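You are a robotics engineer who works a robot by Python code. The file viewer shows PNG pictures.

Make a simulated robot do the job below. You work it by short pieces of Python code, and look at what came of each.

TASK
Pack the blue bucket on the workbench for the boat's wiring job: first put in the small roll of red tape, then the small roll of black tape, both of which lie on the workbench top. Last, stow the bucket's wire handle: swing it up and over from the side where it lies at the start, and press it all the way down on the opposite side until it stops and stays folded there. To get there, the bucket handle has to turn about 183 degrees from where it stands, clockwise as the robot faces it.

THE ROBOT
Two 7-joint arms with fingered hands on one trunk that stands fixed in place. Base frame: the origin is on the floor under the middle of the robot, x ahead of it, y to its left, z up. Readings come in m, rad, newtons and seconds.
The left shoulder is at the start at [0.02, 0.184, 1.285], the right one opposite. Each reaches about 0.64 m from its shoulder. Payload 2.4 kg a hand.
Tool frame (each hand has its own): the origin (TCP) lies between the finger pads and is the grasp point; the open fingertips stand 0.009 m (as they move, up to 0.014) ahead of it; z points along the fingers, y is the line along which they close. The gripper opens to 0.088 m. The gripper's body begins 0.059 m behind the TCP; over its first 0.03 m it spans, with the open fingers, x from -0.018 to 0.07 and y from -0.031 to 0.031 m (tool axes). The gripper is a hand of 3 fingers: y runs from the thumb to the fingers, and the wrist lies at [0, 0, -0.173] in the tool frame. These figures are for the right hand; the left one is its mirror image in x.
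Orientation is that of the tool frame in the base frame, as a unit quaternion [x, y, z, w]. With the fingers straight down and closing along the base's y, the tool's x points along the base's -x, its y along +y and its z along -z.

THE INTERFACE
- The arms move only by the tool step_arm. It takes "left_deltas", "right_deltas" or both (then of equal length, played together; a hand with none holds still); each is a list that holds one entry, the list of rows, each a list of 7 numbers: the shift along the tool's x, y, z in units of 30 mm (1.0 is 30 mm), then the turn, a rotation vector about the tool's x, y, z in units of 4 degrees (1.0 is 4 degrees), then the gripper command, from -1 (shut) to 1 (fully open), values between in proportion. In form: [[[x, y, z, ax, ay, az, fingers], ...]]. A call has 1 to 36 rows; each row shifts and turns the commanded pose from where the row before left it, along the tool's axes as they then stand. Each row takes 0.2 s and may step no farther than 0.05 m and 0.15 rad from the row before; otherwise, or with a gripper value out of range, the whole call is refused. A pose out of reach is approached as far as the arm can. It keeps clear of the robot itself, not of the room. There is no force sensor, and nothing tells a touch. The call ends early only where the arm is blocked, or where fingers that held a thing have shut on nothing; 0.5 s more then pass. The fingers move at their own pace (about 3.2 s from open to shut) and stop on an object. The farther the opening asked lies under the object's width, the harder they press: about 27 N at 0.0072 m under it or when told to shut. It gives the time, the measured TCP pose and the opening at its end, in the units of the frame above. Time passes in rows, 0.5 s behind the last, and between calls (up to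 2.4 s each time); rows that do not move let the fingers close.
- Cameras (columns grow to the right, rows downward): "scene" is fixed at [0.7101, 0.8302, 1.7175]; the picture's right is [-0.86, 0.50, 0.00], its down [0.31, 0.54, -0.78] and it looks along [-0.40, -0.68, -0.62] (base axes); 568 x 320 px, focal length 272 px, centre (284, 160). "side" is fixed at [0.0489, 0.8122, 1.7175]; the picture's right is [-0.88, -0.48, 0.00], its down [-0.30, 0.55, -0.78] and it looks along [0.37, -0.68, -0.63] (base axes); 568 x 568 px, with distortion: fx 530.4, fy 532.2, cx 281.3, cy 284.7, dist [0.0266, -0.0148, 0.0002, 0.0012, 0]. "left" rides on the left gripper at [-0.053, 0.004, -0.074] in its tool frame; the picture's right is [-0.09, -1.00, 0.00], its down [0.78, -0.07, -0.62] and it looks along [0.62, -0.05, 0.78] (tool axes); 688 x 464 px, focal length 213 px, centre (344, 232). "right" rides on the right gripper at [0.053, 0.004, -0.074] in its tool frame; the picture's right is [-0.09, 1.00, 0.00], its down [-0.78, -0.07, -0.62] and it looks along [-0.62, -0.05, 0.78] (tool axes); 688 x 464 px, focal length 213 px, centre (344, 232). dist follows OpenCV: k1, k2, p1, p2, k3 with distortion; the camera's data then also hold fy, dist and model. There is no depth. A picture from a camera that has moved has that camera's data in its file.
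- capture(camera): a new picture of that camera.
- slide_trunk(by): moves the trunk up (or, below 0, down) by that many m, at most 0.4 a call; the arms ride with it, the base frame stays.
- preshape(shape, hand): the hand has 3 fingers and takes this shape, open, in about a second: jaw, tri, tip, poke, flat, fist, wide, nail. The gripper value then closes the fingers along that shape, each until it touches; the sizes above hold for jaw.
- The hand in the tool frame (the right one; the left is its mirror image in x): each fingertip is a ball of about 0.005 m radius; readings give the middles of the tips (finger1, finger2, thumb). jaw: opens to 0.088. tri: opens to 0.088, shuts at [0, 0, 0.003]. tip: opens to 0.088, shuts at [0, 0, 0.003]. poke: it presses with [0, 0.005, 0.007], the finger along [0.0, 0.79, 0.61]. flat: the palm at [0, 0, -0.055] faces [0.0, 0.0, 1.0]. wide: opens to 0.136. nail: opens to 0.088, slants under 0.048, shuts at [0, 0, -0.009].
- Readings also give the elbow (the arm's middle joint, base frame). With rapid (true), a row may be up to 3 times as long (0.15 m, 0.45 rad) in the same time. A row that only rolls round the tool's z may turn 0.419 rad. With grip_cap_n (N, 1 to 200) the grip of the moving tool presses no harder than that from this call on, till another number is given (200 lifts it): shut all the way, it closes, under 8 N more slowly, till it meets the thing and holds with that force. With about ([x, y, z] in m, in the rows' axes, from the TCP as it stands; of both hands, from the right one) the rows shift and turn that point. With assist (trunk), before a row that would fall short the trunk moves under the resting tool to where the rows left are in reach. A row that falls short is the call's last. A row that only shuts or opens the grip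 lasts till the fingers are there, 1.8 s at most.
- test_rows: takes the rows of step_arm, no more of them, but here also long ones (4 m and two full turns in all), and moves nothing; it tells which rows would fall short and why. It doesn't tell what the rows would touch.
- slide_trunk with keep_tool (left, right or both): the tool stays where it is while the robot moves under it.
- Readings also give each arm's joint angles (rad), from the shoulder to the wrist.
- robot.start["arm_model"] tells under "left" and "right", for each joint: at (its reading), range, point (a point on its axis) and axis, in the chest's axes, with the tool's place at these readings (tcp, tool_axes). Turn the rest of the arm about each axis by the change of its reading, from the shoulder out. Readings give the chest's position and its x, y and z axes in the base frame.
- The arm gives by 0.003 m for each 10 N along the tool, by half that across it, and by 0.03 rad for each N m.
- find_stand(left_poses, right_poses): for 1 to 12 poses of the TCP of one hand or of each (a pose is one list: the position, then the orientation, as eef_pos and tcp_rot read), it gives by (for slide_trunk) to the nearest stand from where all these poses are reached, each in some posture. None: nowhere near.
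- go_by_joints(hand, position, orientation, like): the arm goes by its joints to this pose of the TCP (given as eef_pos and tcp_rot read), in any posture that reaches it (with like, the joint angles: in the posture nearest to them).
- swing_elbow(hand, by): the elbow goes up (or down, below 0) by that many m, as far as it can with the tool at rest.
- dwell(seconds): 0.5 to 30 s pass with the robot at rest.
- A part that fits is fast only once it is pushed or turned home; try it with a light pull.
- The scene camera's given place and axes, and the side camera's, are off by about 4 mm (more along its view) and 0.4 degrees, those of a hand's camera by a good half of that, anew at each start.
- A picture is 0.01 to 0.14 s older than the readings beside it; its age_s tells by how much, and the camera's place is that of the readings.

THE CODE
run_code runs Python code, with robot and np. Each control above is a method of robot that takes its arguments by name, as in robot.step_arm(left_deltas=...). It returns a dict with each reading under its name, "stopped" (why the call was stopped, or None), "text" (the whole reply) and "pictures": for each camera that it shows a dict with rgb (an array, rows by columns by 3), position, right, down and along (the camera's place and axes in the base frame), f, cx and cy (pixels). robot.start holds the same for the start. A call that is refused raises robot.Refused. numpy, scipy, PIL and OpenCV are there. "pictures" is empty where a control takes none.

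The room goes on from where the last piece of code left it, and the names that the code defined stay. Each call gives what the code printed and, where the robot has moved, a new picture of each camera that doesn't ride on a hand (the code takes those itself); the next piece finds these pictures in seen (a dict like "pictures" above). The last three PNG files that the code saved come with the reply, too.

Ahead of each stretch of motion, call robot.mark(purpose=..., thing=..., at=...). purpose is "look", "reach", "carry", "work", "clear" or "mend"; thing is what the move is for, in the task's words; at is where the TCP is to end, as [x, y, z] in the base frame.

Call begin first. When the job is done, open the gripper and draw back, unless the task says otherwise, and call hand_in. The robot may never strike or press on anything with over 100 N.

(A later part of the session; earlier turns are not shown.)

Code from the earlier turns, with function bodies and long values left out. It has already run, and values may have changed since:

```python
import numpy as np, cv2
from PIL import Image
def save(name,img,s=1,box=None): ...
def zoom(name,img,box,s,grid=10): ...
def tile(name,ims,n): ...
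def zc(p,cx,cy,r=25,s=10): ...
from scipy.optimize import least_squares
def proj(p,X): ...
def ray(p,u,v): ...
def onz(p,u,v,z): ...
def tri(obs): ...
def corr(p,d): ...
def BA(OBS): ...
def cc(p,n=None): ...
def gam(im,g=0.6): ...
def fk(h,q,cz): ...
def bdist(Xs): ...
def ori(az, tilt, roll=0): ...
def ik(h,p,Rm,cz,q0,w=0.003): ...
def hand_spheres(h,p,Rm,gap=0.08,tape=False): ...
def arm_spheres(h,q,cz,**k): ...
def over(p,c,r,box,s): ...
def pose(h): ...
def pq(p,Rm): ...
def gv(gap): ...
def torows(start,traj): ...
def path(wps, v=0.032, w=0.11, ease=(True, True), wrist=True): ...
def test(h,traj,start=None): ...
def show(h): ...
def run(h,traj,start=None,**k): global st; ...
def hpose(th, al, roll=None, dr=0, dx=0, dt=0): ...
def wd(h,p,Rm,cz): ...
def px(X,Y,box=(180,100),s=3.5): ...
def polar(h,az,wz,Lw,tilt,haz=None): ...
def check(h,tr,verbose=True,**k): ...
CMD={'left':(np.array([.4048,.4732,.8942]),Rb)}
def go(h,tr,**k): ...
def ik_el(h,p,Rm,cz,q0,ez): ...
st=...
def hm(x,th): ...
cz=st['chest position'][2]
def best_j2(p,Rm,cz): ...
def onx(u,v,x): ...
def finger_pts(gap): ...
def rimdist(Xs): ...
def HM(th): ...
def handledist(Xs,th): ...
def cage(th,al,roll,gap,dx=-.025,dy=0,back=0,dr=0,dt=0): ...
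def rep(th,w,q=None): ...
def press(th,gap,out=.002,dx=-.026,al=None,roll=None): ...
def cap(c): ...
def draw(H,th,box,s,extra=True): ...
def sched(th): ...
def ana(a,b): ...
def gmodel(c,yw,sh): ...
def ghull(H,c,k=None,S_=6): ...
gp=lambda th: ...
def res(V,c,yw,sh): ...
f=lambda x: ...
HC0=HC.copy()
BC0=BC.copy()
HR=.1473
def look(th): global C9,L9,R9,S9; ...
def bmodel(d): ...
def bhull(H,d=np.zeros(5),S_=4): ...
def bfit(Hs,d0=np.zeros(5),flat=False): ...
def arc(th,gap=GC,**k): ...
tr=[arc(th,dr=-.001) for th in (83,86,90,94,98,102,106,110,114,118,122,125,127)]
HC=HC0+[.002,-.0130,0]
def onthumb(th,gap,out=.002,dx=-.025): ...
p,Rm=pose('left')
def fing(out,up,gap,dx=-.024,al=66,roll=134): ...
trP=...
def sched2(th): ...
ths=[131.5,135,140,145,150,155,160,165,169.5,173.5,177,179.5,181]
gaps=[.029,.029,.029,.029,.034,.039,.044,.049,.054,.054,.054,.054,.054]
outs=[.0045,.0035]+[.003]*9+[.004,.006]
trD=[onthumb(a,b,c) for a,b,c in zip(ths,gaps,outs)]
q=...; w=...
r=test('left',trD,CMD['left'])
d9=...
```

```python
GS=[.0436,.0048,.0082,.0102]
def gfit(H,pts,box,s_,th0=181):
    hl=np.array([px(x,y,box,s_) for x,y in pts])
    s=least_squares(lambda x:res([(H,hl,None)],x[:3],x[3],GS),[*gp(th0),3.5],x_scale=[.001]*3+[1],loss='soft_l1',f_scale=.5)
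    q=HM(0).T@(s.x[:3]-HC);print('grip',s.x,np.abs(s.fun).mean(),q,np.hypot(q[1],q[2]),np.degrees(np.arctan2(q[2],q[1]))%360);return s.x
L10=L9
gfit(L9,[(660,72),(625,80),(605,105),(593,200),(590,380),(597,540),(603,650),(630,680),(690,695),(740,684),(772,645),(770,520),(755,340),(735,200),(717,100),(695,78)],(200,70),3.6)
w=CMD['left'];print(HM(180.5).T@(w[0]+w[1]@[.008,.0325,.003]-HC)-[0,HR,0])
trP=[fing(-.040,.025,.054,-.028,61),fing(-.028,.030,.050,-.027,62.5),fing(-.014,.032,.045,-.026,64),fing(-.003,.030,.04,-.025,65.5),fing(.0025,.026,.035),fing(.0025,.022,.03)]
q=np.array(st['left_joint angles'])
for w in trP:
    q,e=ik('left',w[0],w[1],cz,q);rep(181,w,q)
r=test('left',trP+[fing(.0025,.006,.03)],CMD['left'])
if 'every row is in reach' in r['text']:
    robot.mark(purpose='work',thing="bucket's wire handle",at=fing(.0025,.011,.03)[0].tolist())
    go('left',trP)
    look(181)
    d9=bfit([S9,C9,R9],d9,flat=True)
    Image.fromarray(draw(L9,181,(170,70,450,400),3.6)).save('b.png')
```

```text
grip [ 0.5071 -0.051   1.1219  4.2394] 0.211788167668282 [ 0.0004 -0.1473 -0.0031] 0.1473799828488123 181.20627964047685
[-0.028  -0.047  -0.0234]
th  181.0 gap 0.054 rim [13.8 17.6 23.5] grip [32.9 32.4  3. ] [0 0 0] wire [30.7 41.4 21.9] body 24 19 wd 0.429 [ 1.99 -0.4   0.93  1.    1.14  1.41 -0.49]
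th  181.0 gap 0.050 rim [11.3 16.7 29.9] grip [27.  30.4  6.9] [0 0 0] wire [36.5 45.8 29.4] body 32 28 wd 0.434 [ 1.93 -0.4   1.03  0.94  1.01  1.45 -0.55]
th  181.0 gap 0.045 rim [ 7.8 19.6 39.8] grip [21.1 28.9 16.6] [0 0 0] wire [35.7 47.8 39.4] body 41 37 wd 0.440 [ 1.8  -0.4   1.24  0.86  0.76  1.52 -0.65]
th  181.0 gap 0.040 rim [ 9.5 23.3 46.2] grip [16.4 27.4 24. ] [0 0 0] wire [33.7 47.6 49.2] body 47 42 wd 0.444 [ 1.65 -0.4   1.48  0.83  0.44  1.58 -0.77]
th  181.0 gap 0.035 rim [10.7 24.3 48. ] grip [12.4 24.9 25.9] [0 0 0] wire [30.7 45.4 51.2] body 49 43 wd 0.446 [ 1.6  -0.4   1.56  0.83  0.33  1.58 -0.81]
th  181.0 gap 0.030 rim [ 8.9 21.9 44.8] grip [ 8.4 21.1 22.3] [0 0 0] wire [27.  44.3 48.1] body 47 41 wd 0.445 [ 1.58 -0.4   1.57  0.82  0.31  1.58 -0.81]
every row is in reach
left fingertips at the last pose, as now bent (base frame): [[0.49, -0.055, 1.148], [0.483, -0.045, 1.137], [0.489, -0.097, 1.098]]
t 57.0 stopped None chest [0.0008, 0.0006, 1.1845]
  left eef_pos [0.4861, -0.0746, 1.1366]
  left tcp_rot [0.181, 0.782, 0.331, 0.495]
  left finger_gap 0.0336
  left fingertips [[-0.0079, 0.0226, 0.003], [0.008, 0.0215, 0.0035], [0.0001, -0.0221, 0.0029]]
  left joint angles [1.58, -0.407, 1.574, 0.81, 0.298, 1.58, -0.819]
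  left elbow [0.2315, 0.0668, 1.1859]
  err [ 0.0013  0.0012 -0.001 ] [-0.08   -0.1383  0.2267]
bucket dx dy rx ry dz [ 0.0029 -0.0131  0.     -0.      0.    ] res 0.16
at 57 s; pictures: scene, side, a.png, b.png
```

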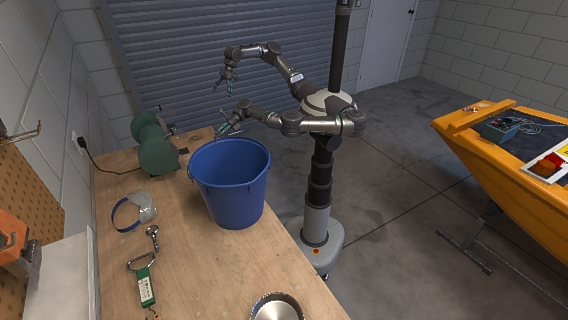

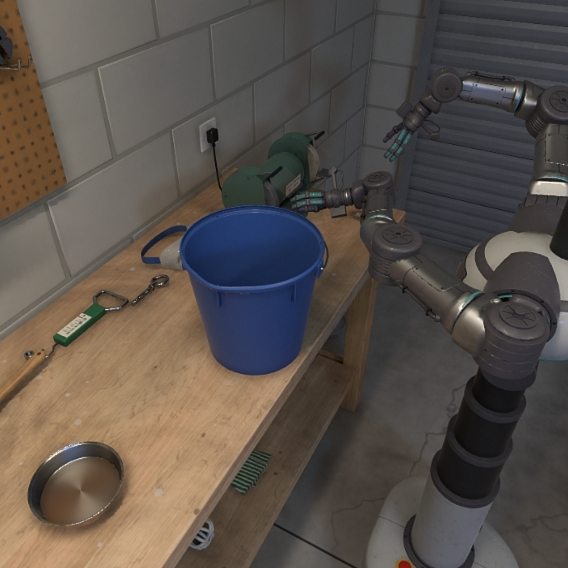

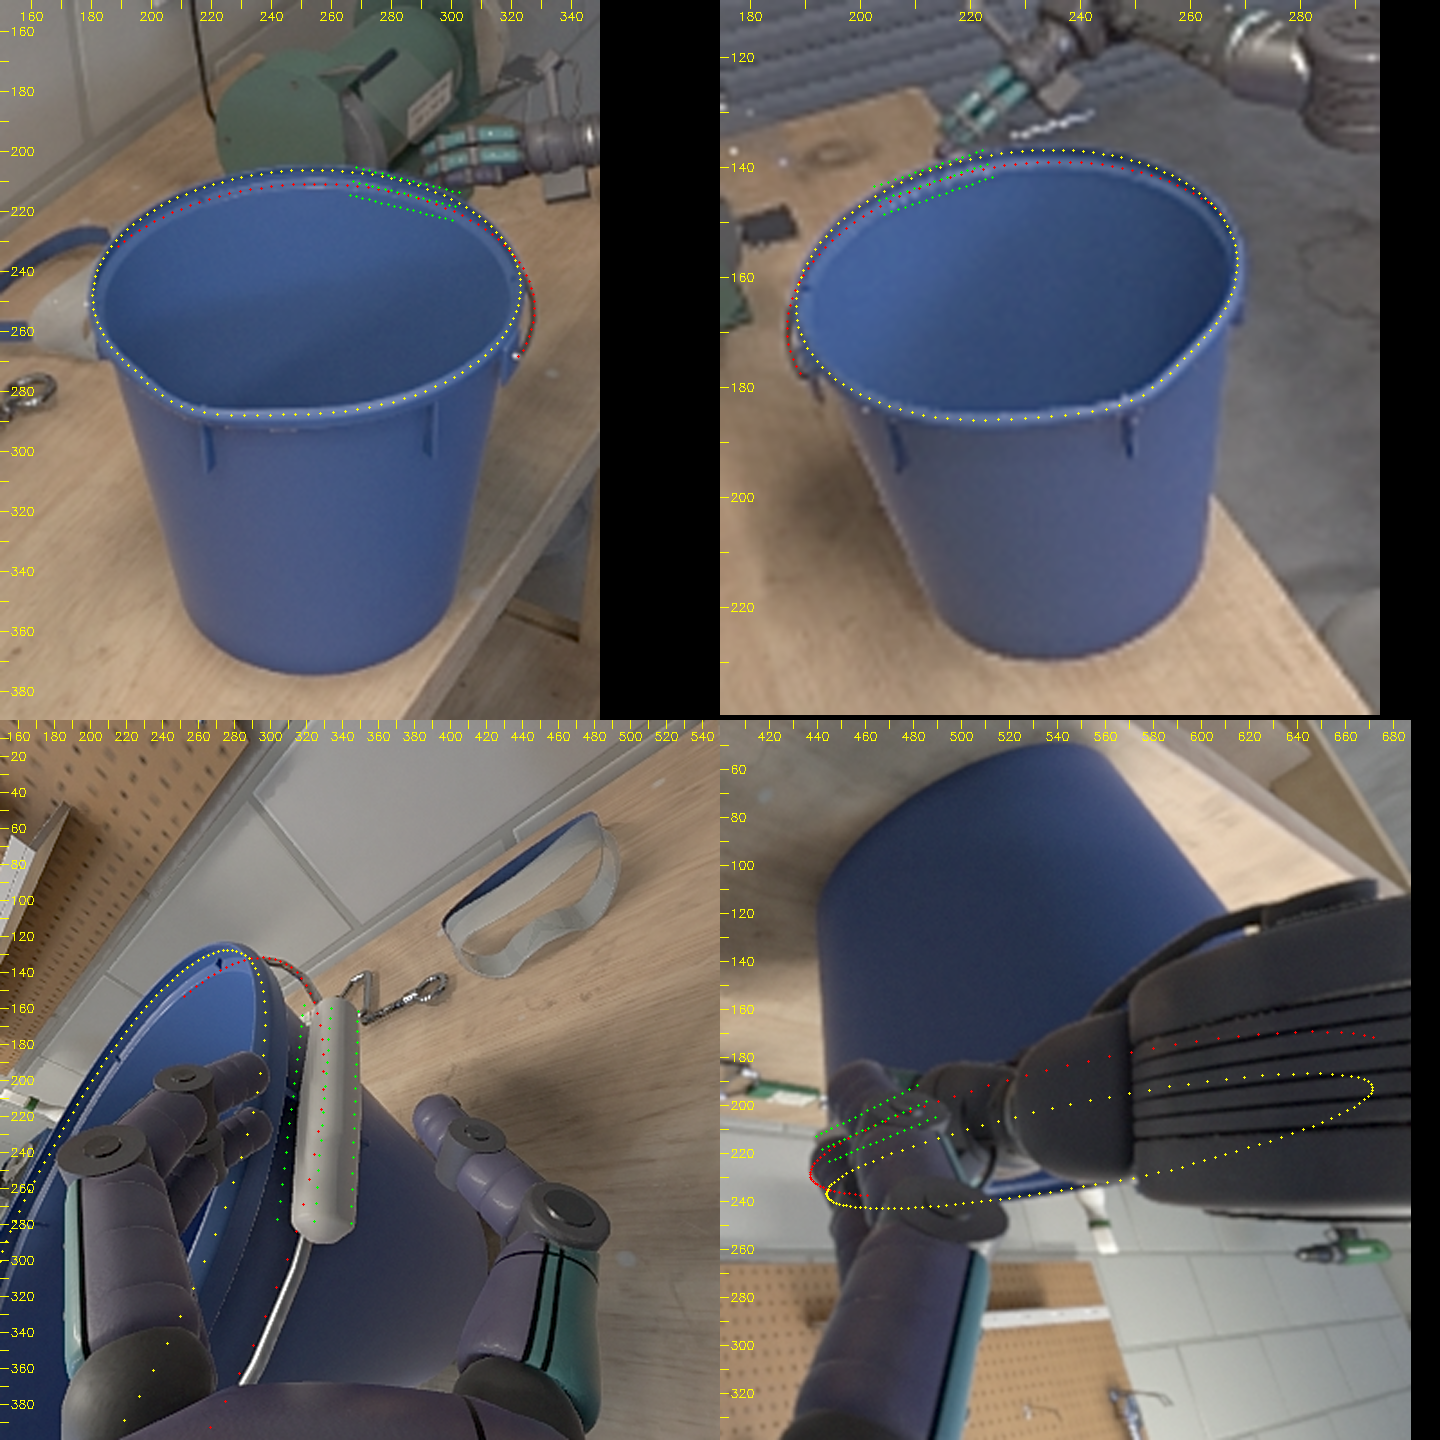

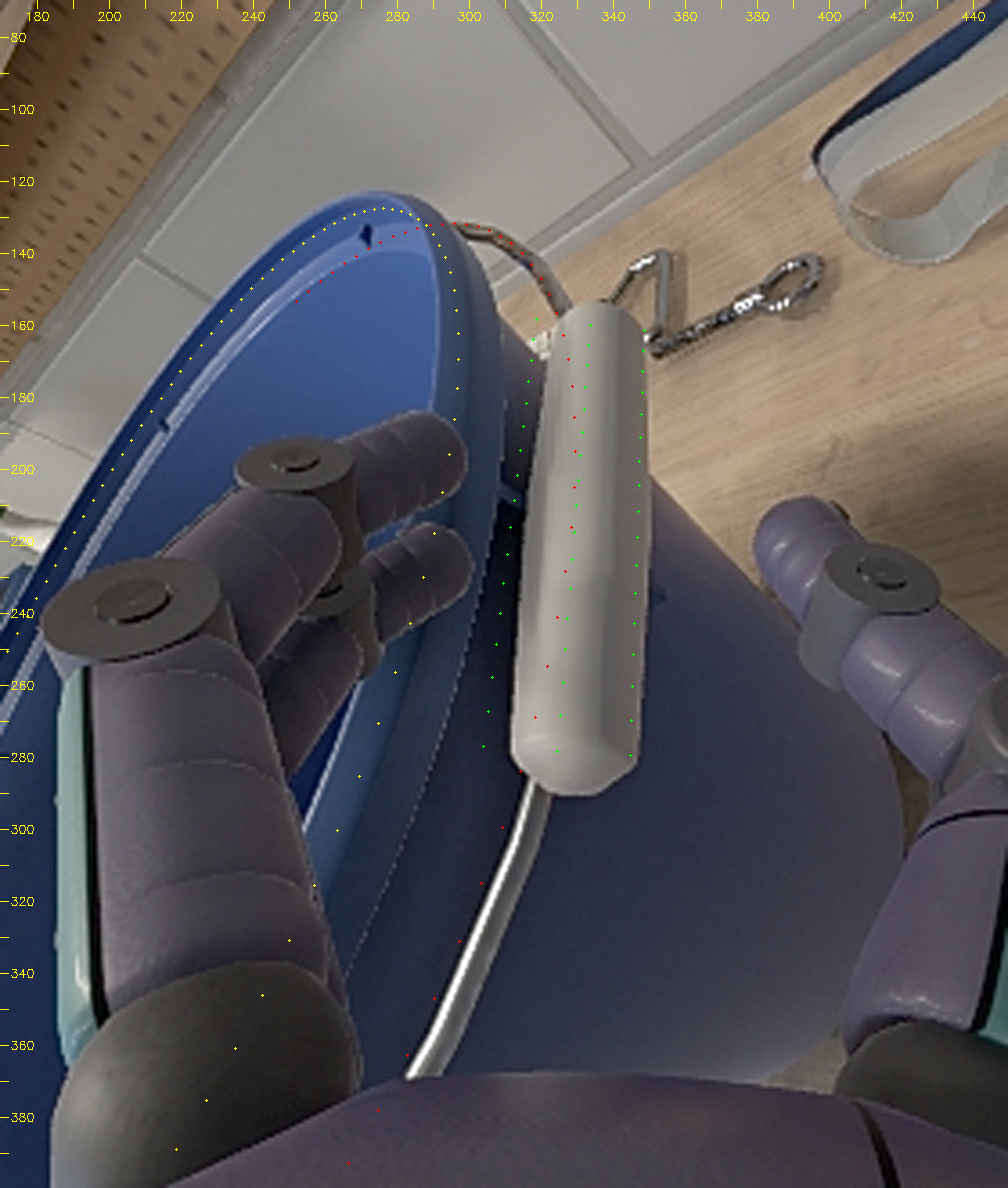

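```python
L11,S11,C11,R11=L9,S9,C9,R9
gx=gfit(L9,[(603,303),(575,307),(555,325),(540,410),(522,550),(513,690),(512,755),(535,785),(575,796),(610,790),(640,760),(647,660),(652,520),(649,400),(644,325),(625,307)],(170,70),3.6)
p,Rm=pose('left')
for t in st['left_fingertips']:
    w=p+Rm@np.array(t);print(HM(0).T@(w-gx[:3]),rimdist(w[None])-.005)
```

```text
grip [ 0.5061 -0.0512  1.1193  4.0441] 0.18536769643690762 [-0.0007 -0.1475 -0.0057] 0.14756803895067935 182.208026789795
[-0.0154 -0.0101  0.0374] [0.0199]
[-0.0214 -0.0006  0.026 ] [0.0068]
[-0.0188 -0.037   0.001 ] [0.0451]
at 57 s; pictures: none, as the robot has not moved
```

```python
p0,R0=CMD['left']
tr=[(p0+[0,-.0005,-d],R0,gv(.03)) for d in (.004,.008,.011,.013,.014)]
r=test('left',tr,CMD['left'])
if 'every row is in reach' in r['text']:
    robot.mark(purpose='work',thing="bucket's wire handle",at=tr[-1][0].tolist())
    go('left',tr)
    look(182.2)
    bfit([S9,C9,R9],d9)
    Image.fromarray(draw(L9,182.2,(170,70,450,400),3.6)).save('b.png')
    tile('a.png',[zoom(None,ana(S11,S9),(160,190,340,390),4),zoom(None,ana(R11,R9),(430,30,688,260),3)],2)
```

```text
every row is in reach
left fingertips at the last pose, as now bent (base frame): [[0.49, -0.062, 1.144], [0.483, -0.053, 1.132], [0.489, -0.09, 1.107]]
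t 58.3 stopped None chest [0.0008, 0.0006, 1.1845]
  left eef_pos [0.4848, -0.0741, 1.1229]
  left tcp_rot [0.181, 0.782, 0.332, 0.496]
  left finger_gap 0.0298
  left fingertips [[-0.0076, 0.0202, 0.0028], [0.0084, 0.0202, 0.0029], [0.0006, -0.0213, 0.0027]]
  left joint angles [1.548, -0.405, 1.548, 0.817, 0.288, 1.574, -0.789]
  left elbow [0.2296, 0.0668, 1.1814]
  err [ 0.      0.0022 -0.0007] [-0.1903 -0.2074  0.2455]
bucket dx dy rx ry dz [ 0.0029 -0.0124  0.4408 -0.0422  0.0002] res 0.17
at 58 s; pictures: scene, side, b.png, a.png
```

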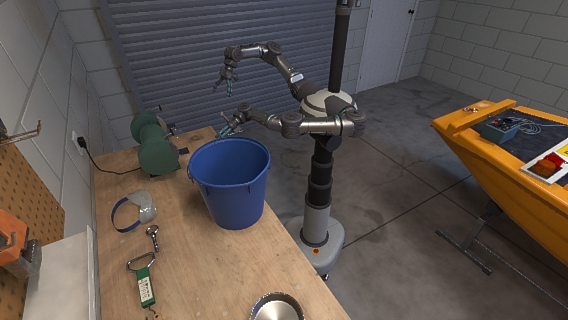

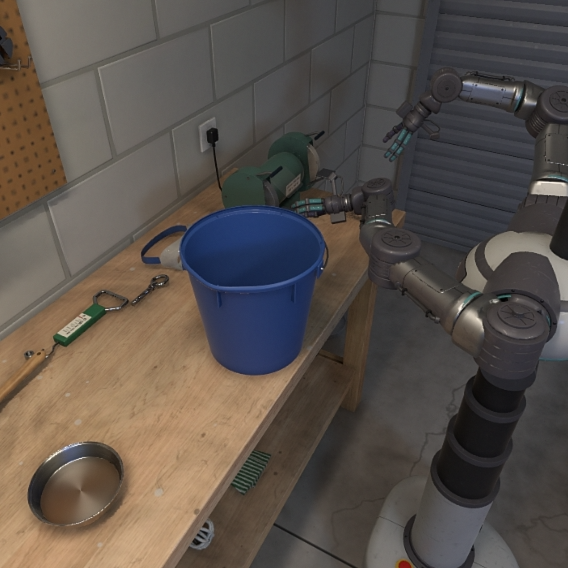

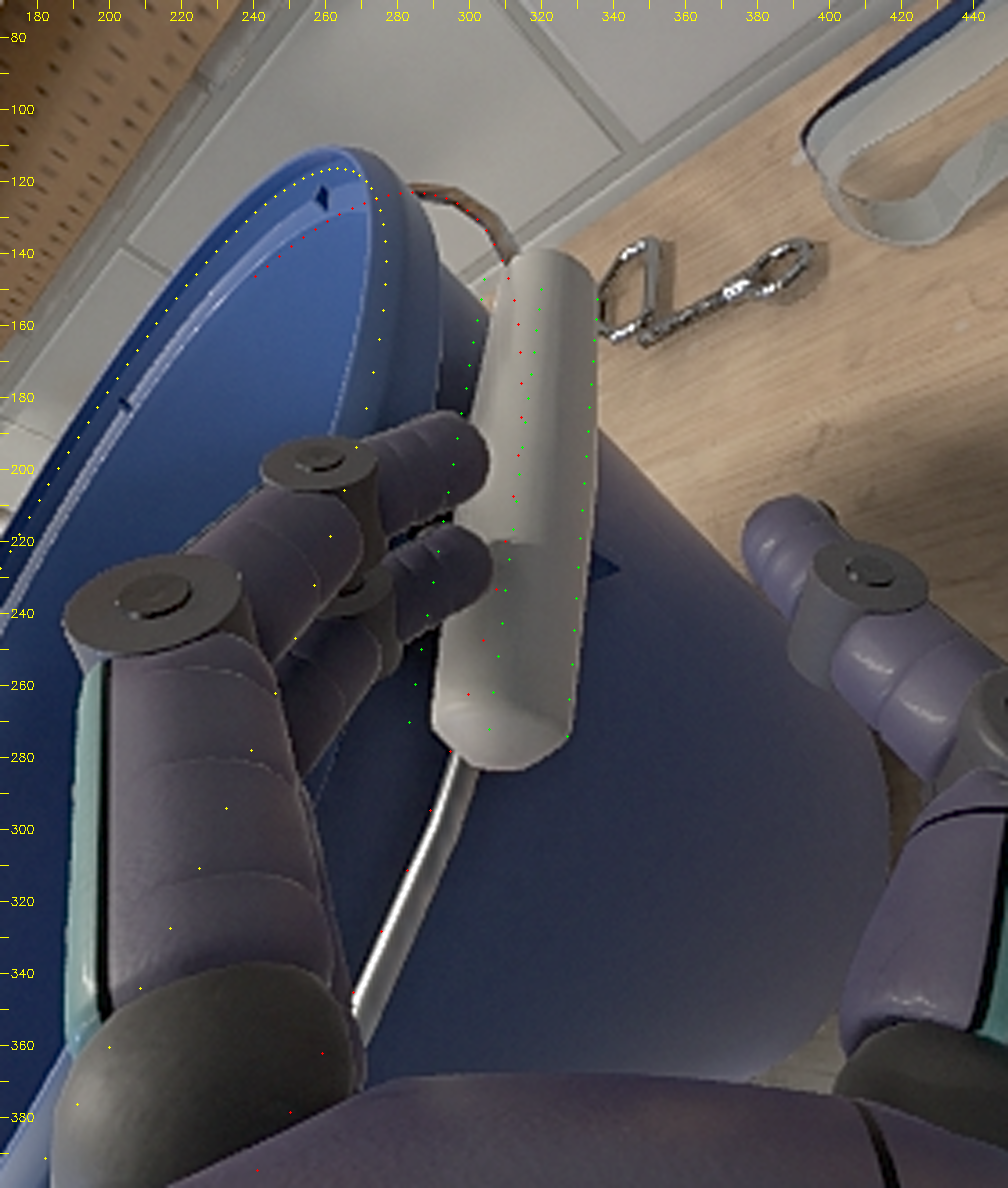

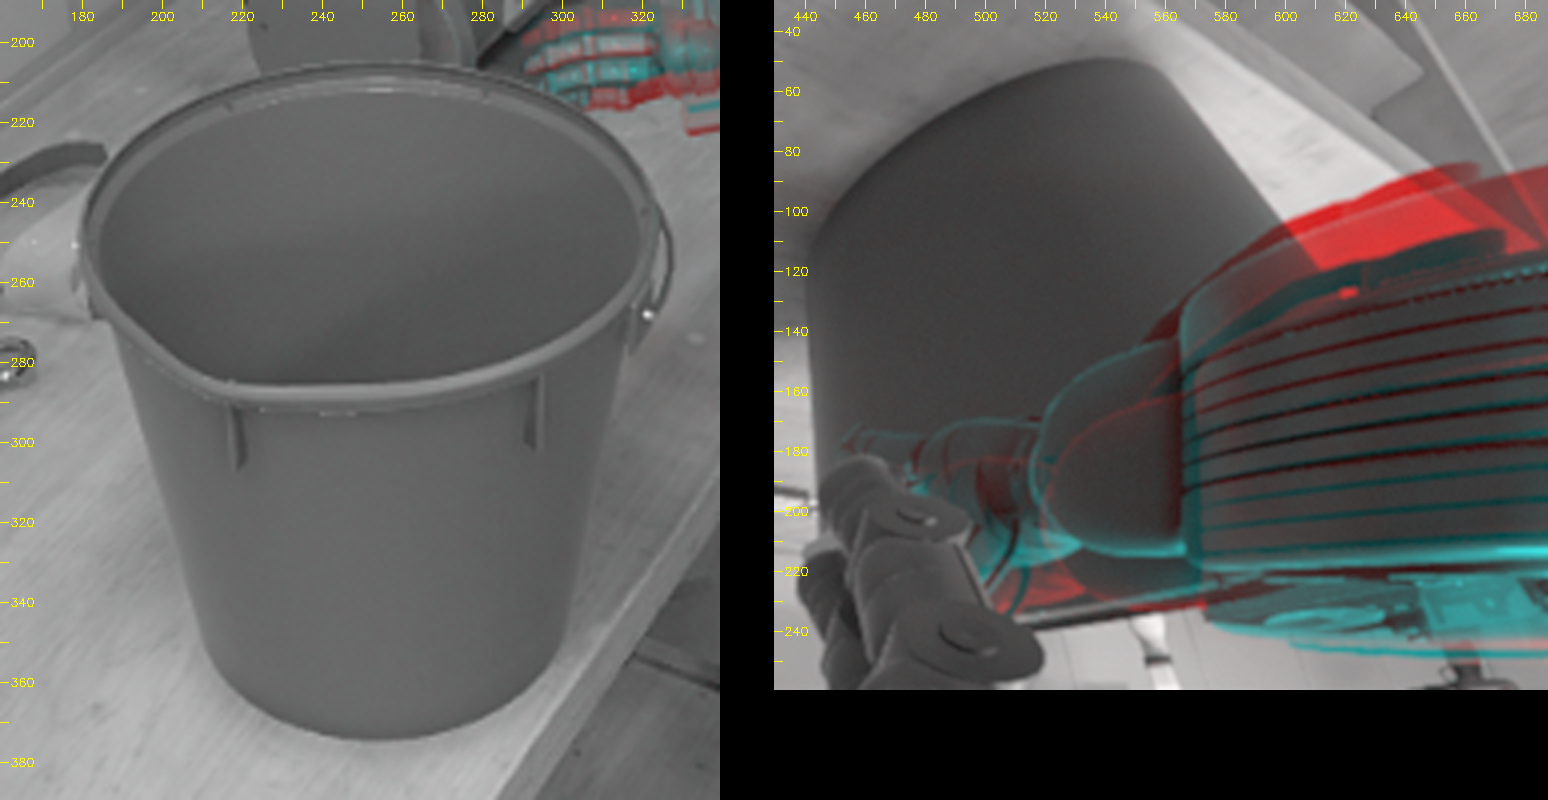

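```python
L12,S12,C12,R12=L9,S9,C9,R9
gx2=gfit(L9,[(540,249),(515,256),(500,280),(474,400),(445,600),(433,700),(435,730),(460,760),(500,771),(540,763),(571,735),(585,610),(598,450),(599,340),(596,280),(575,257)],(170,70),3.6)
p,Rm=pose('left')
for t in st['left_fingertips']:
    w=p+Rm@np.array(t);print(HM(0).T@(w-gx2[:3]),rimdist(w[None])-.005)
```

```text
grip [ 0.5064 -0.0523  1.1186  3.9065] 0.1290368209357254 [-0.0004 -0.1486 -0.0064] 0.14871286189498534 182.47553485461887
[-0.0173 -0.01    0.0226] [0.0156]
[-0.0237  0.0002  0.0121] [0.0091]
[-0.0207 -0.0345 -0.0117] [0.046]
at 58 s; pictures: none, as the robot has not moved
```

```python
p0,R0=CMD['left']
tr=[(p0+[0,0,-d],R0,gv(.03)) for d in (.001,.002)]
robot.mark(purpose='work',thing="bucket's wire handle",at=tr[-1][0].tolist())
go('left',tr)
look(182.2)
bfit([S9,C9,R9],d9)
zoom('b.png',ana(L12,L9),(170,70,450,400),3.6)
tile('a.png',[zoom(None,ana(S11,S9),(160,190,340,390),4),zoom(None,ana(R11,R9),(430,30,688,260),3)],2)
```

```text
t 58.9 stopped None chest [0.0007, 0.0005, 1.1845]
  left eef_pos [0.4844, -0.0743, 1.1225]
  left tcp_rot [0.181, 0.782, 0.331, 0.496]
  left finger_gap 0.0304
  left fingertips [[-0.0076, 0.0202, 0.0028], [0.0077, 0.0207, 0.0031], [0.0006, -0.0213, 0.0027]]
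  left joint angles [1.545, -0.408, 1.546, 0.808, 0.286, 1.569, -0.787]
  left elbow [0.2291, 0.063, 1.1795]
  err [-0.0004  0.002   0.0009] [-0.1005 -0.228   0.1888]
bucket dx dy rx ry dz [ 0.0029 -0.0124  0.4586 -0.0467  0.0001] res 0.16
at 59 s; pictures: scene, side, b.png, a.png
```

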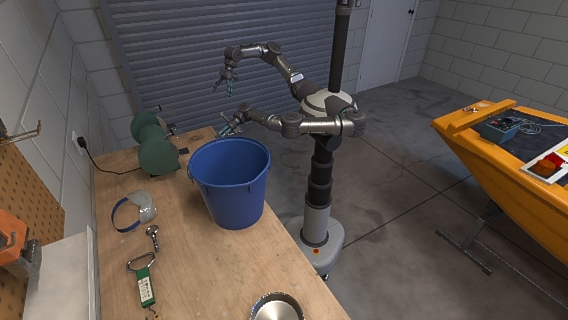

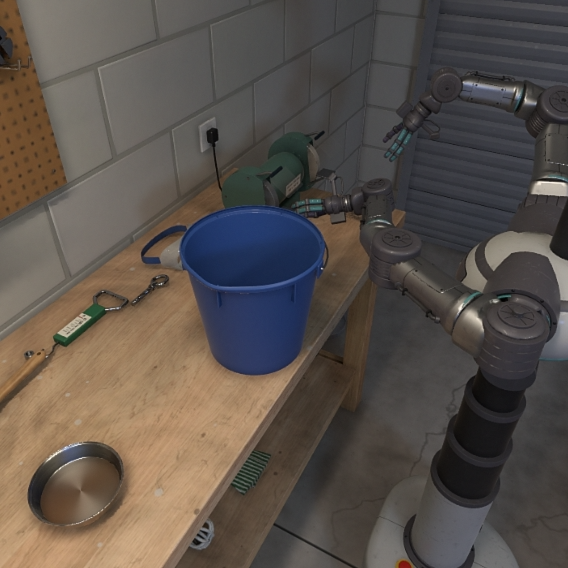

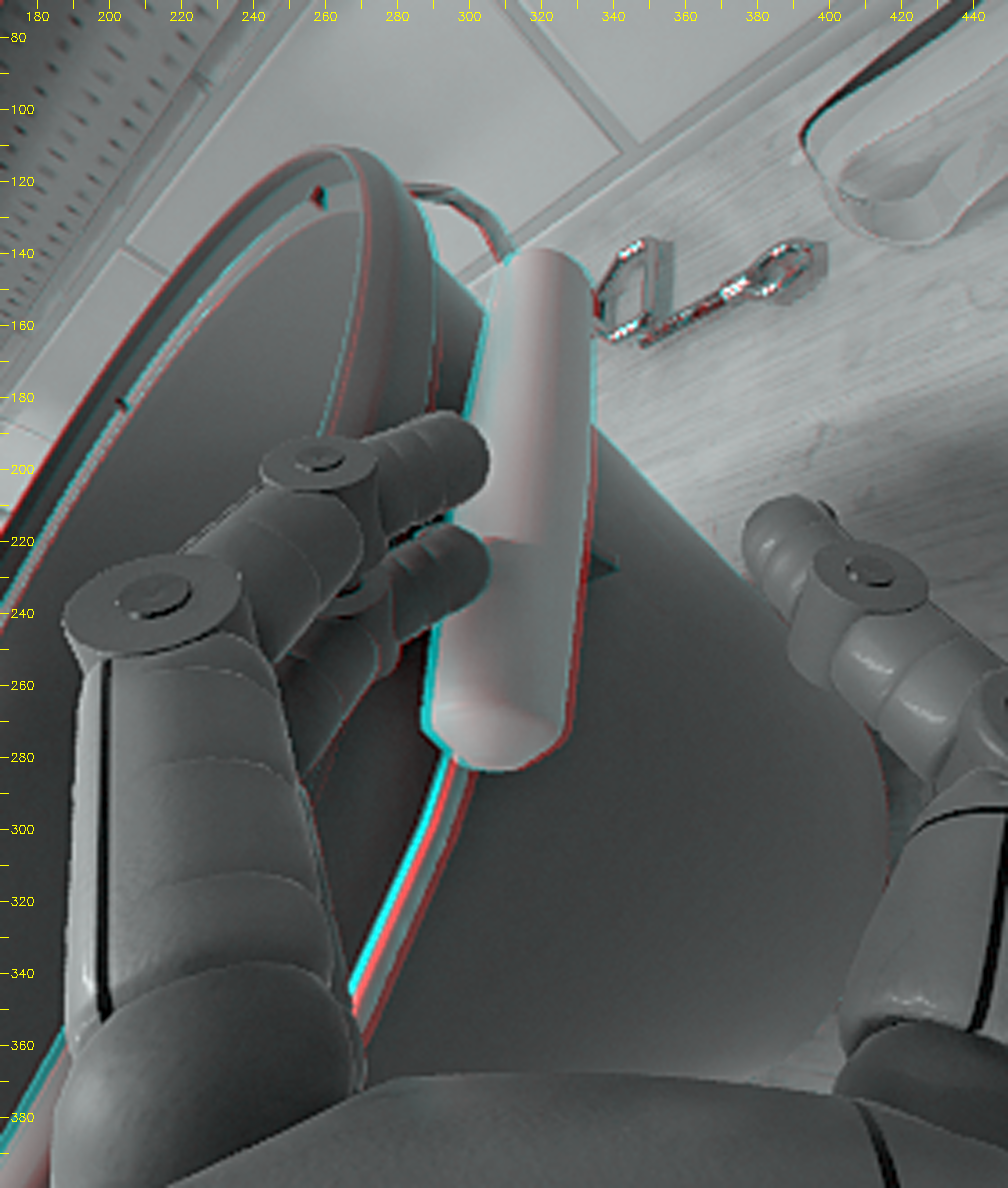

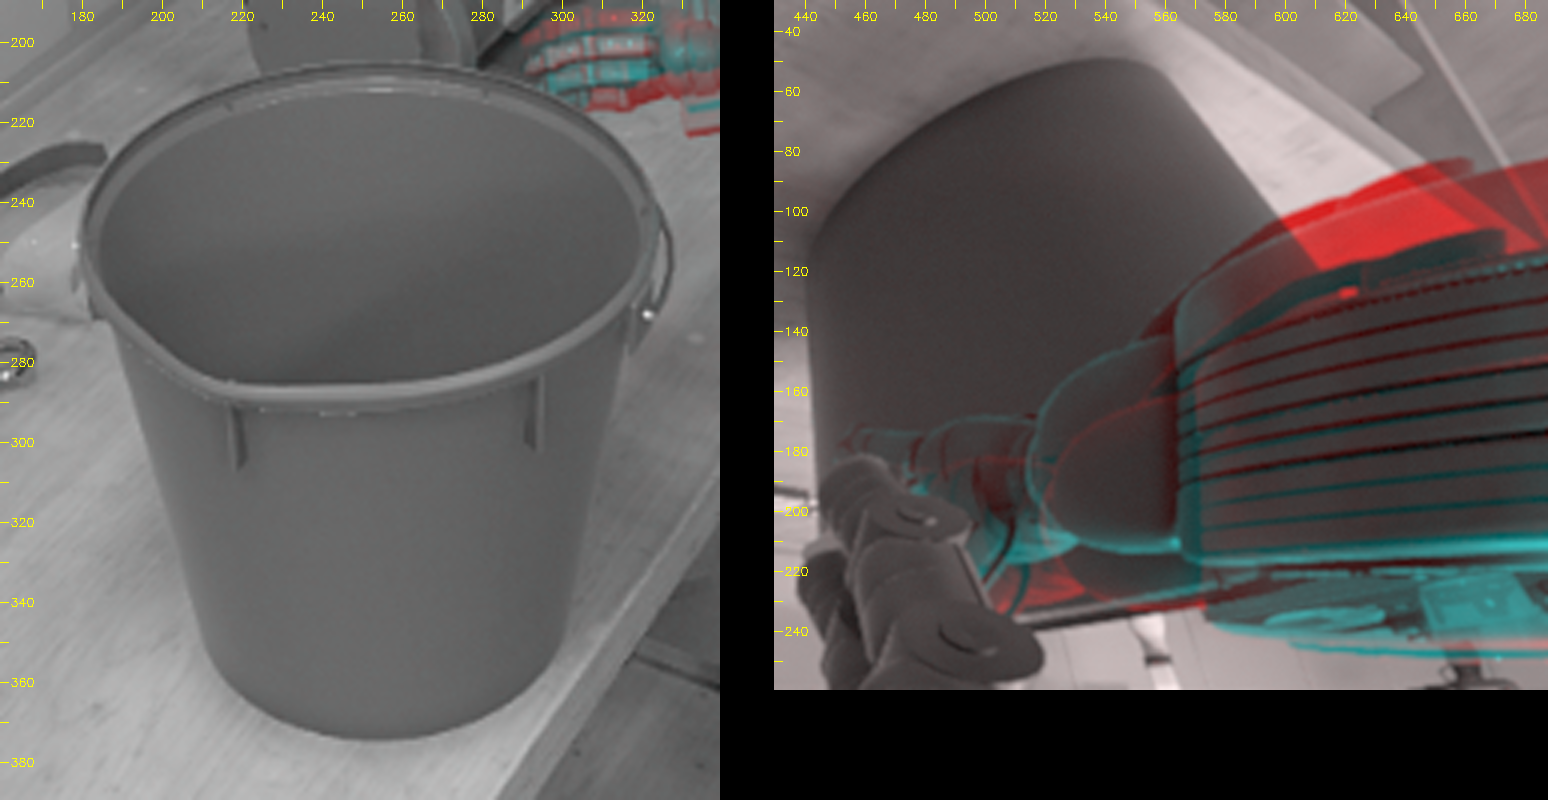

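```python
p0,R0=CMD['left']
end=(np.array([.41,.03,1.29]),hpose(0,46,98)[1])
tr=path([(p0,R0,gv(.03)),(p0+[-.003,.001,.035],R0,gv(.04)),(*end,1)],v=.026)
q=np.array(st['left_joint angles'])
for w in tr:
    q,e=ik('left',w[0],w[1],cz,q);rep(182.3,w,q)
r=test('left',tr,CMD['left'])
if 'every row is in reach' in r['text']:
    robot.mark(purpose='clear',thing="bucket's wire handle",at=end[0].tolist())
    go('left',tr)
    look(182.2)
    bfit([S9,C9,R9],d9);bfit([S9,C9,R9],d9,flat=True)
    Image.fromarray(draw(L9,182.2,(0,0,688,464),2)).save('b.png')
```

```text
th  182.3 gap 0.032 rim [ 7.  18.4 47.2] grip [ 4.8 17.7 24. ] [0 0 0] wire [23.2 38.2 49.5] body 48 40 wd 0.445 [ 1.56 -0.4   1.57  0.83  0.29  1.58 -0.8 ]
th  182.3 gap 0.037 rim [13.7 27.5 45.5] grip [22.8 34.4 25.9] [0 0 0] wire [40.4 54.5 48.2] body 49 46 wd 0.444 [ 1.61 -0.4   1.58  0.83  0.33  1.6  -0.82]
th  182.3 gap 0.044 rim [31.  43.7 47.4] grip [43.8 54.6 35.1] [0 0 0] wire [57.  72.3 54.1] body 57 60 wd 0.441 [ 1.66 -0.4   1.64  0.84  0.37  1.63 -0.83]
th  182.3 gap 0.051 rim [46.2 58.  51.7] grip [61.4 71.6 44.9] [0 0 0] wire [70.  84.9 60. ] body 68 75 wd 0.436 [ 1.7  -0.36  1.73  0.91  0.42  1.69 -0.82]
th  182.3 gap 0.058 rim [63.4 74.6 57.7] grip [81.9 90.8 56.8] [0 0 0] wire [86.2 98.9 67.5] body 80 91 wd 0.429 [ 1.73 -0.3   1.82  1.    0.47  1.76 -0.79]
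th  182.3 gap 0.065 rim [81.8 93.1 66.8] grip [104.8 112.5  72. ] [0 0 0] wire [104.9 116.2  81. ] body 94 108 wd 0.420 [ 1.75 -0.23  1.91  1.09  0.52  1.84 -0.76]
th  182.3 gap 0.071 rim [ 99.3 111.2  78.7] grip [128.1 134.9  89.1] [0 0 0] wire [122.1 134.2  95.7] body 110 125 wd 0.412 [ 1.77 -0.17  1.99  1.18  0.57  1.91 -0.74]
th  182.3 gap 0.076 rim [115.1 127.9  92.6] grip [151.6 157.8 107.9] [0 0 0] wire [137.2 150.4 111.5] body 125 141 wd 0.404 [ 1.79 -0.11  2.06  1.25  0.62  1.97 -0.72]
th  182.3 gap 0.081 rim [129.  142.7 108.1] grip [175.3 181.  127.9] [0 0 0] wire [150.  164.1 128. ] body 142 158 wd 0.398 [ 1.83 -0.04  2.1   1.3   0.71  2.01 -0.68]
th  182.3 gap 0.085 rim [138.1 152.1 120.4] grip [193.2 198.6 143.6] [0 0 0] wire [158.  172.5 140.7] body 154 170 wd 0.395 [ 1.88  0.02  2.09  1.33  0.83  2.01 -0.63]
th  182.3 gap 0.087 rim [143.7 157.7 128.9] grip [205.1 210.4 154.3] [0 0 0] wire [162.9 177.3 149.3] body 163 178 wd 0.393 [ 1.92  0.06  2.08  1.34  0.9   2.01 -0.61]
th  182.3 gap 0.088 rim [146.4 160.3 133.2] grip [211.1 216.3 159.7] [0 0 0] wire [165.2 179.5 153.6] body 167 183 wd 0.392 [ 1.93  0.08  2.08  1.35  0.94  2.01 -0.6 ]
every row is in reach
left fingertips at the last pose, as now bent (base frame): [[0.416, 0.051, 1.296], [0.405, 0.053, 1.285], [0.413, 0.011, 1.285]]
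t 61.9 stopped None chest [0.0008, 0.0006, 1.1845]
  left eef_pos [0.4104, 0.0313, 1.2901]
  left tcp_rot [-0.001, 0.918, 0.077, 0.39]
  left finger_gap 0.088
  left fingertips [[-0.0073, 0.0499, 0.0041], [0.0082, 0.0503, 0.0039], [-0.0001, -0.05, 0.0037]]
  left joint angles [2.011, 0.129, 1.958, 1.363, 1.066, 1.929, -0.539]
  left elbow [0.2347, 0.1908, 1.2965]
  err [0.0004 0.0013 0.0001] [-0.0395 -0.2906  0.0675]
bucket dx dy rx ry dz [ 0.003  -0.0123  0.3915 -0.0767 -0.0001] res 0.16
bucket dx dy rx ry dz [ 0.0029 -0.0129  0.     -0.     -0.    ] res 0.17
at 62 s; pictures: scene, side, a.png, b.png
```

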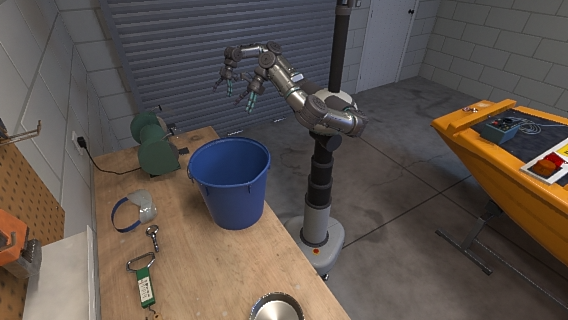

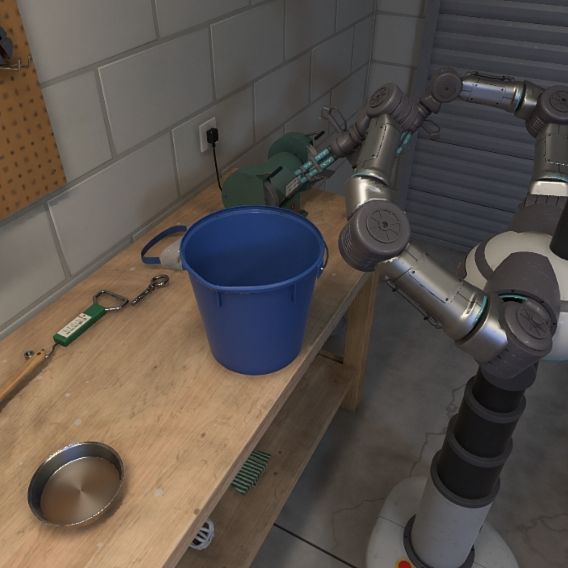

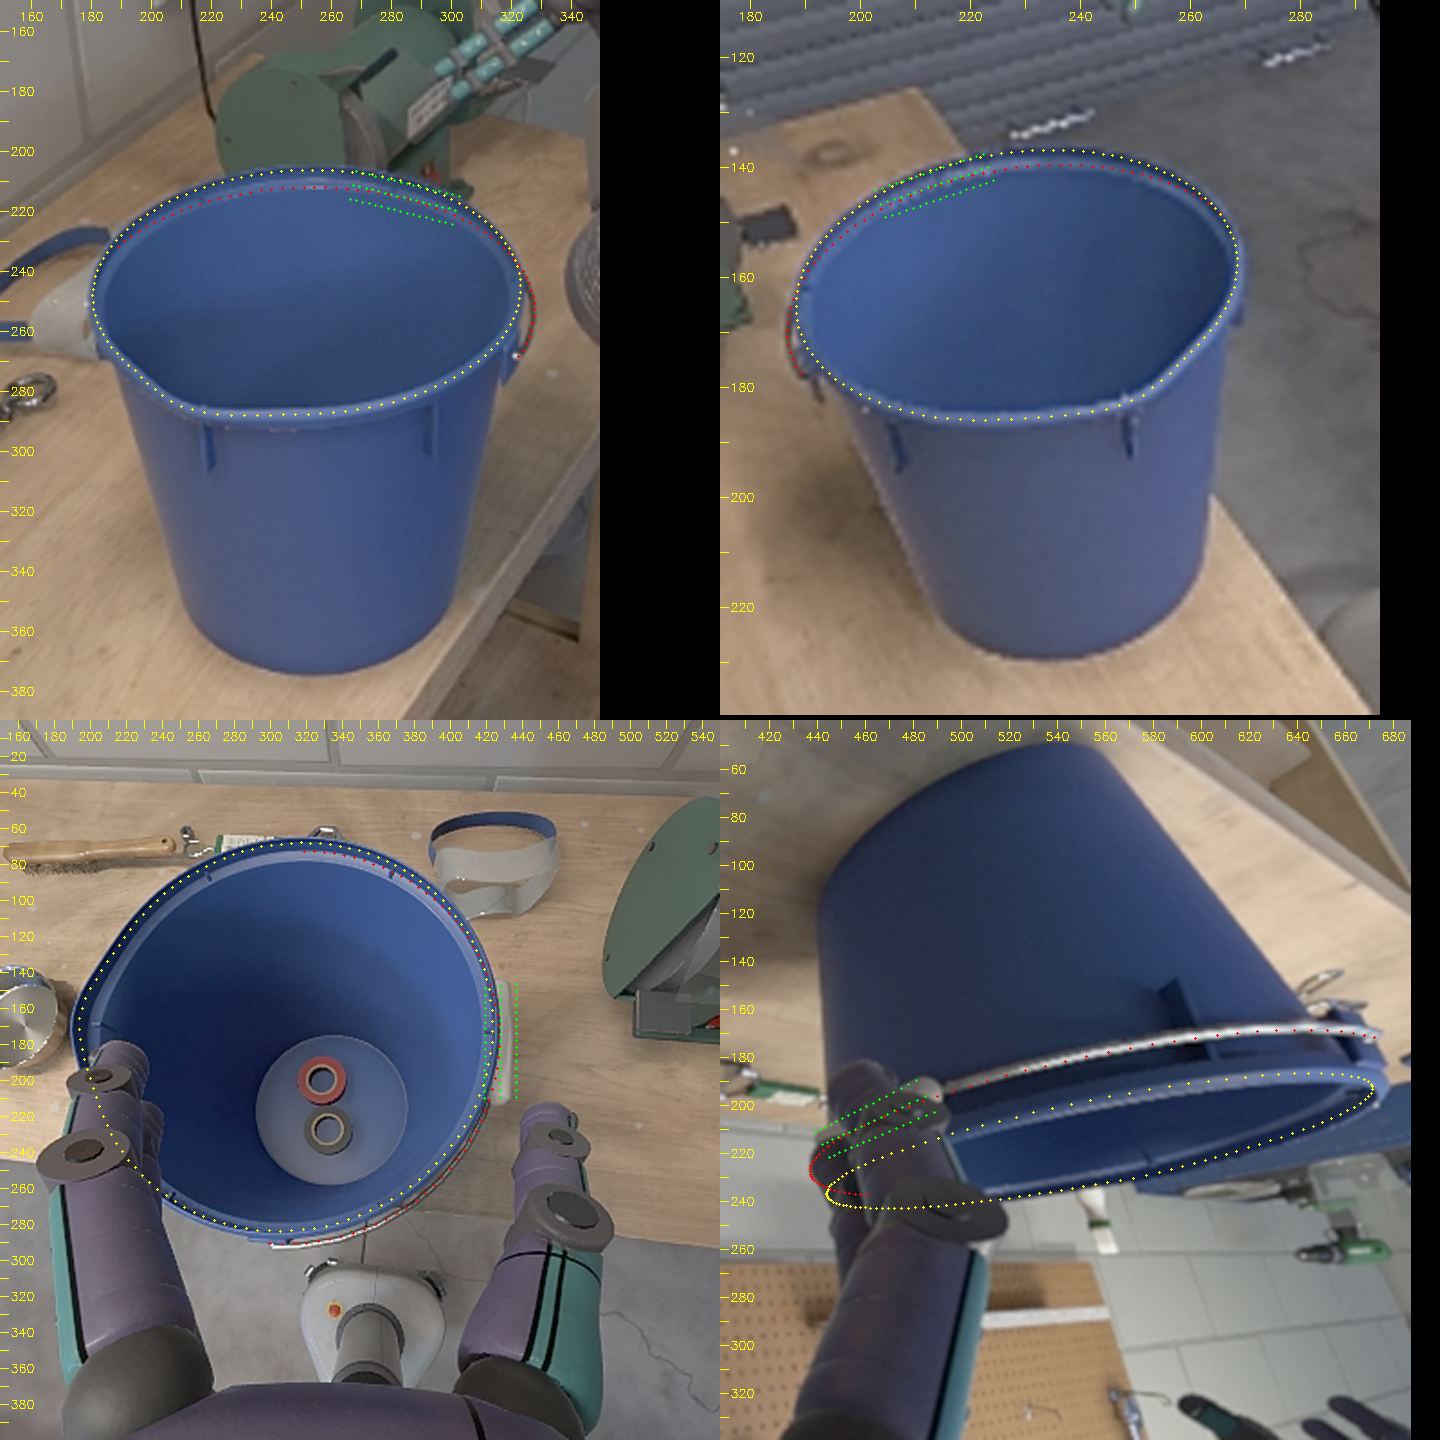

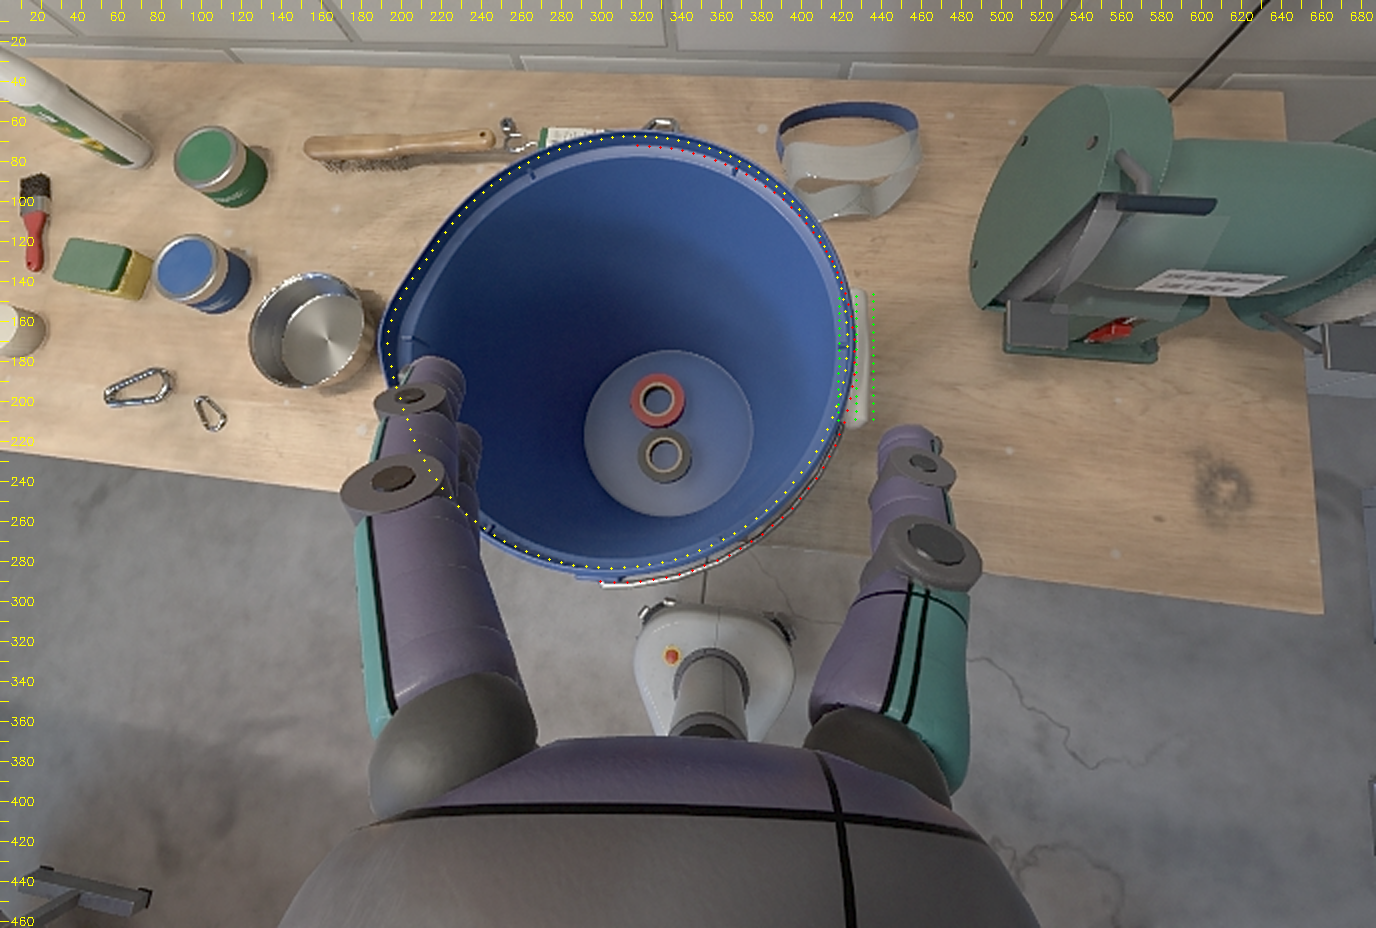

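Request:
hand_in()

```text
Handed in.
```

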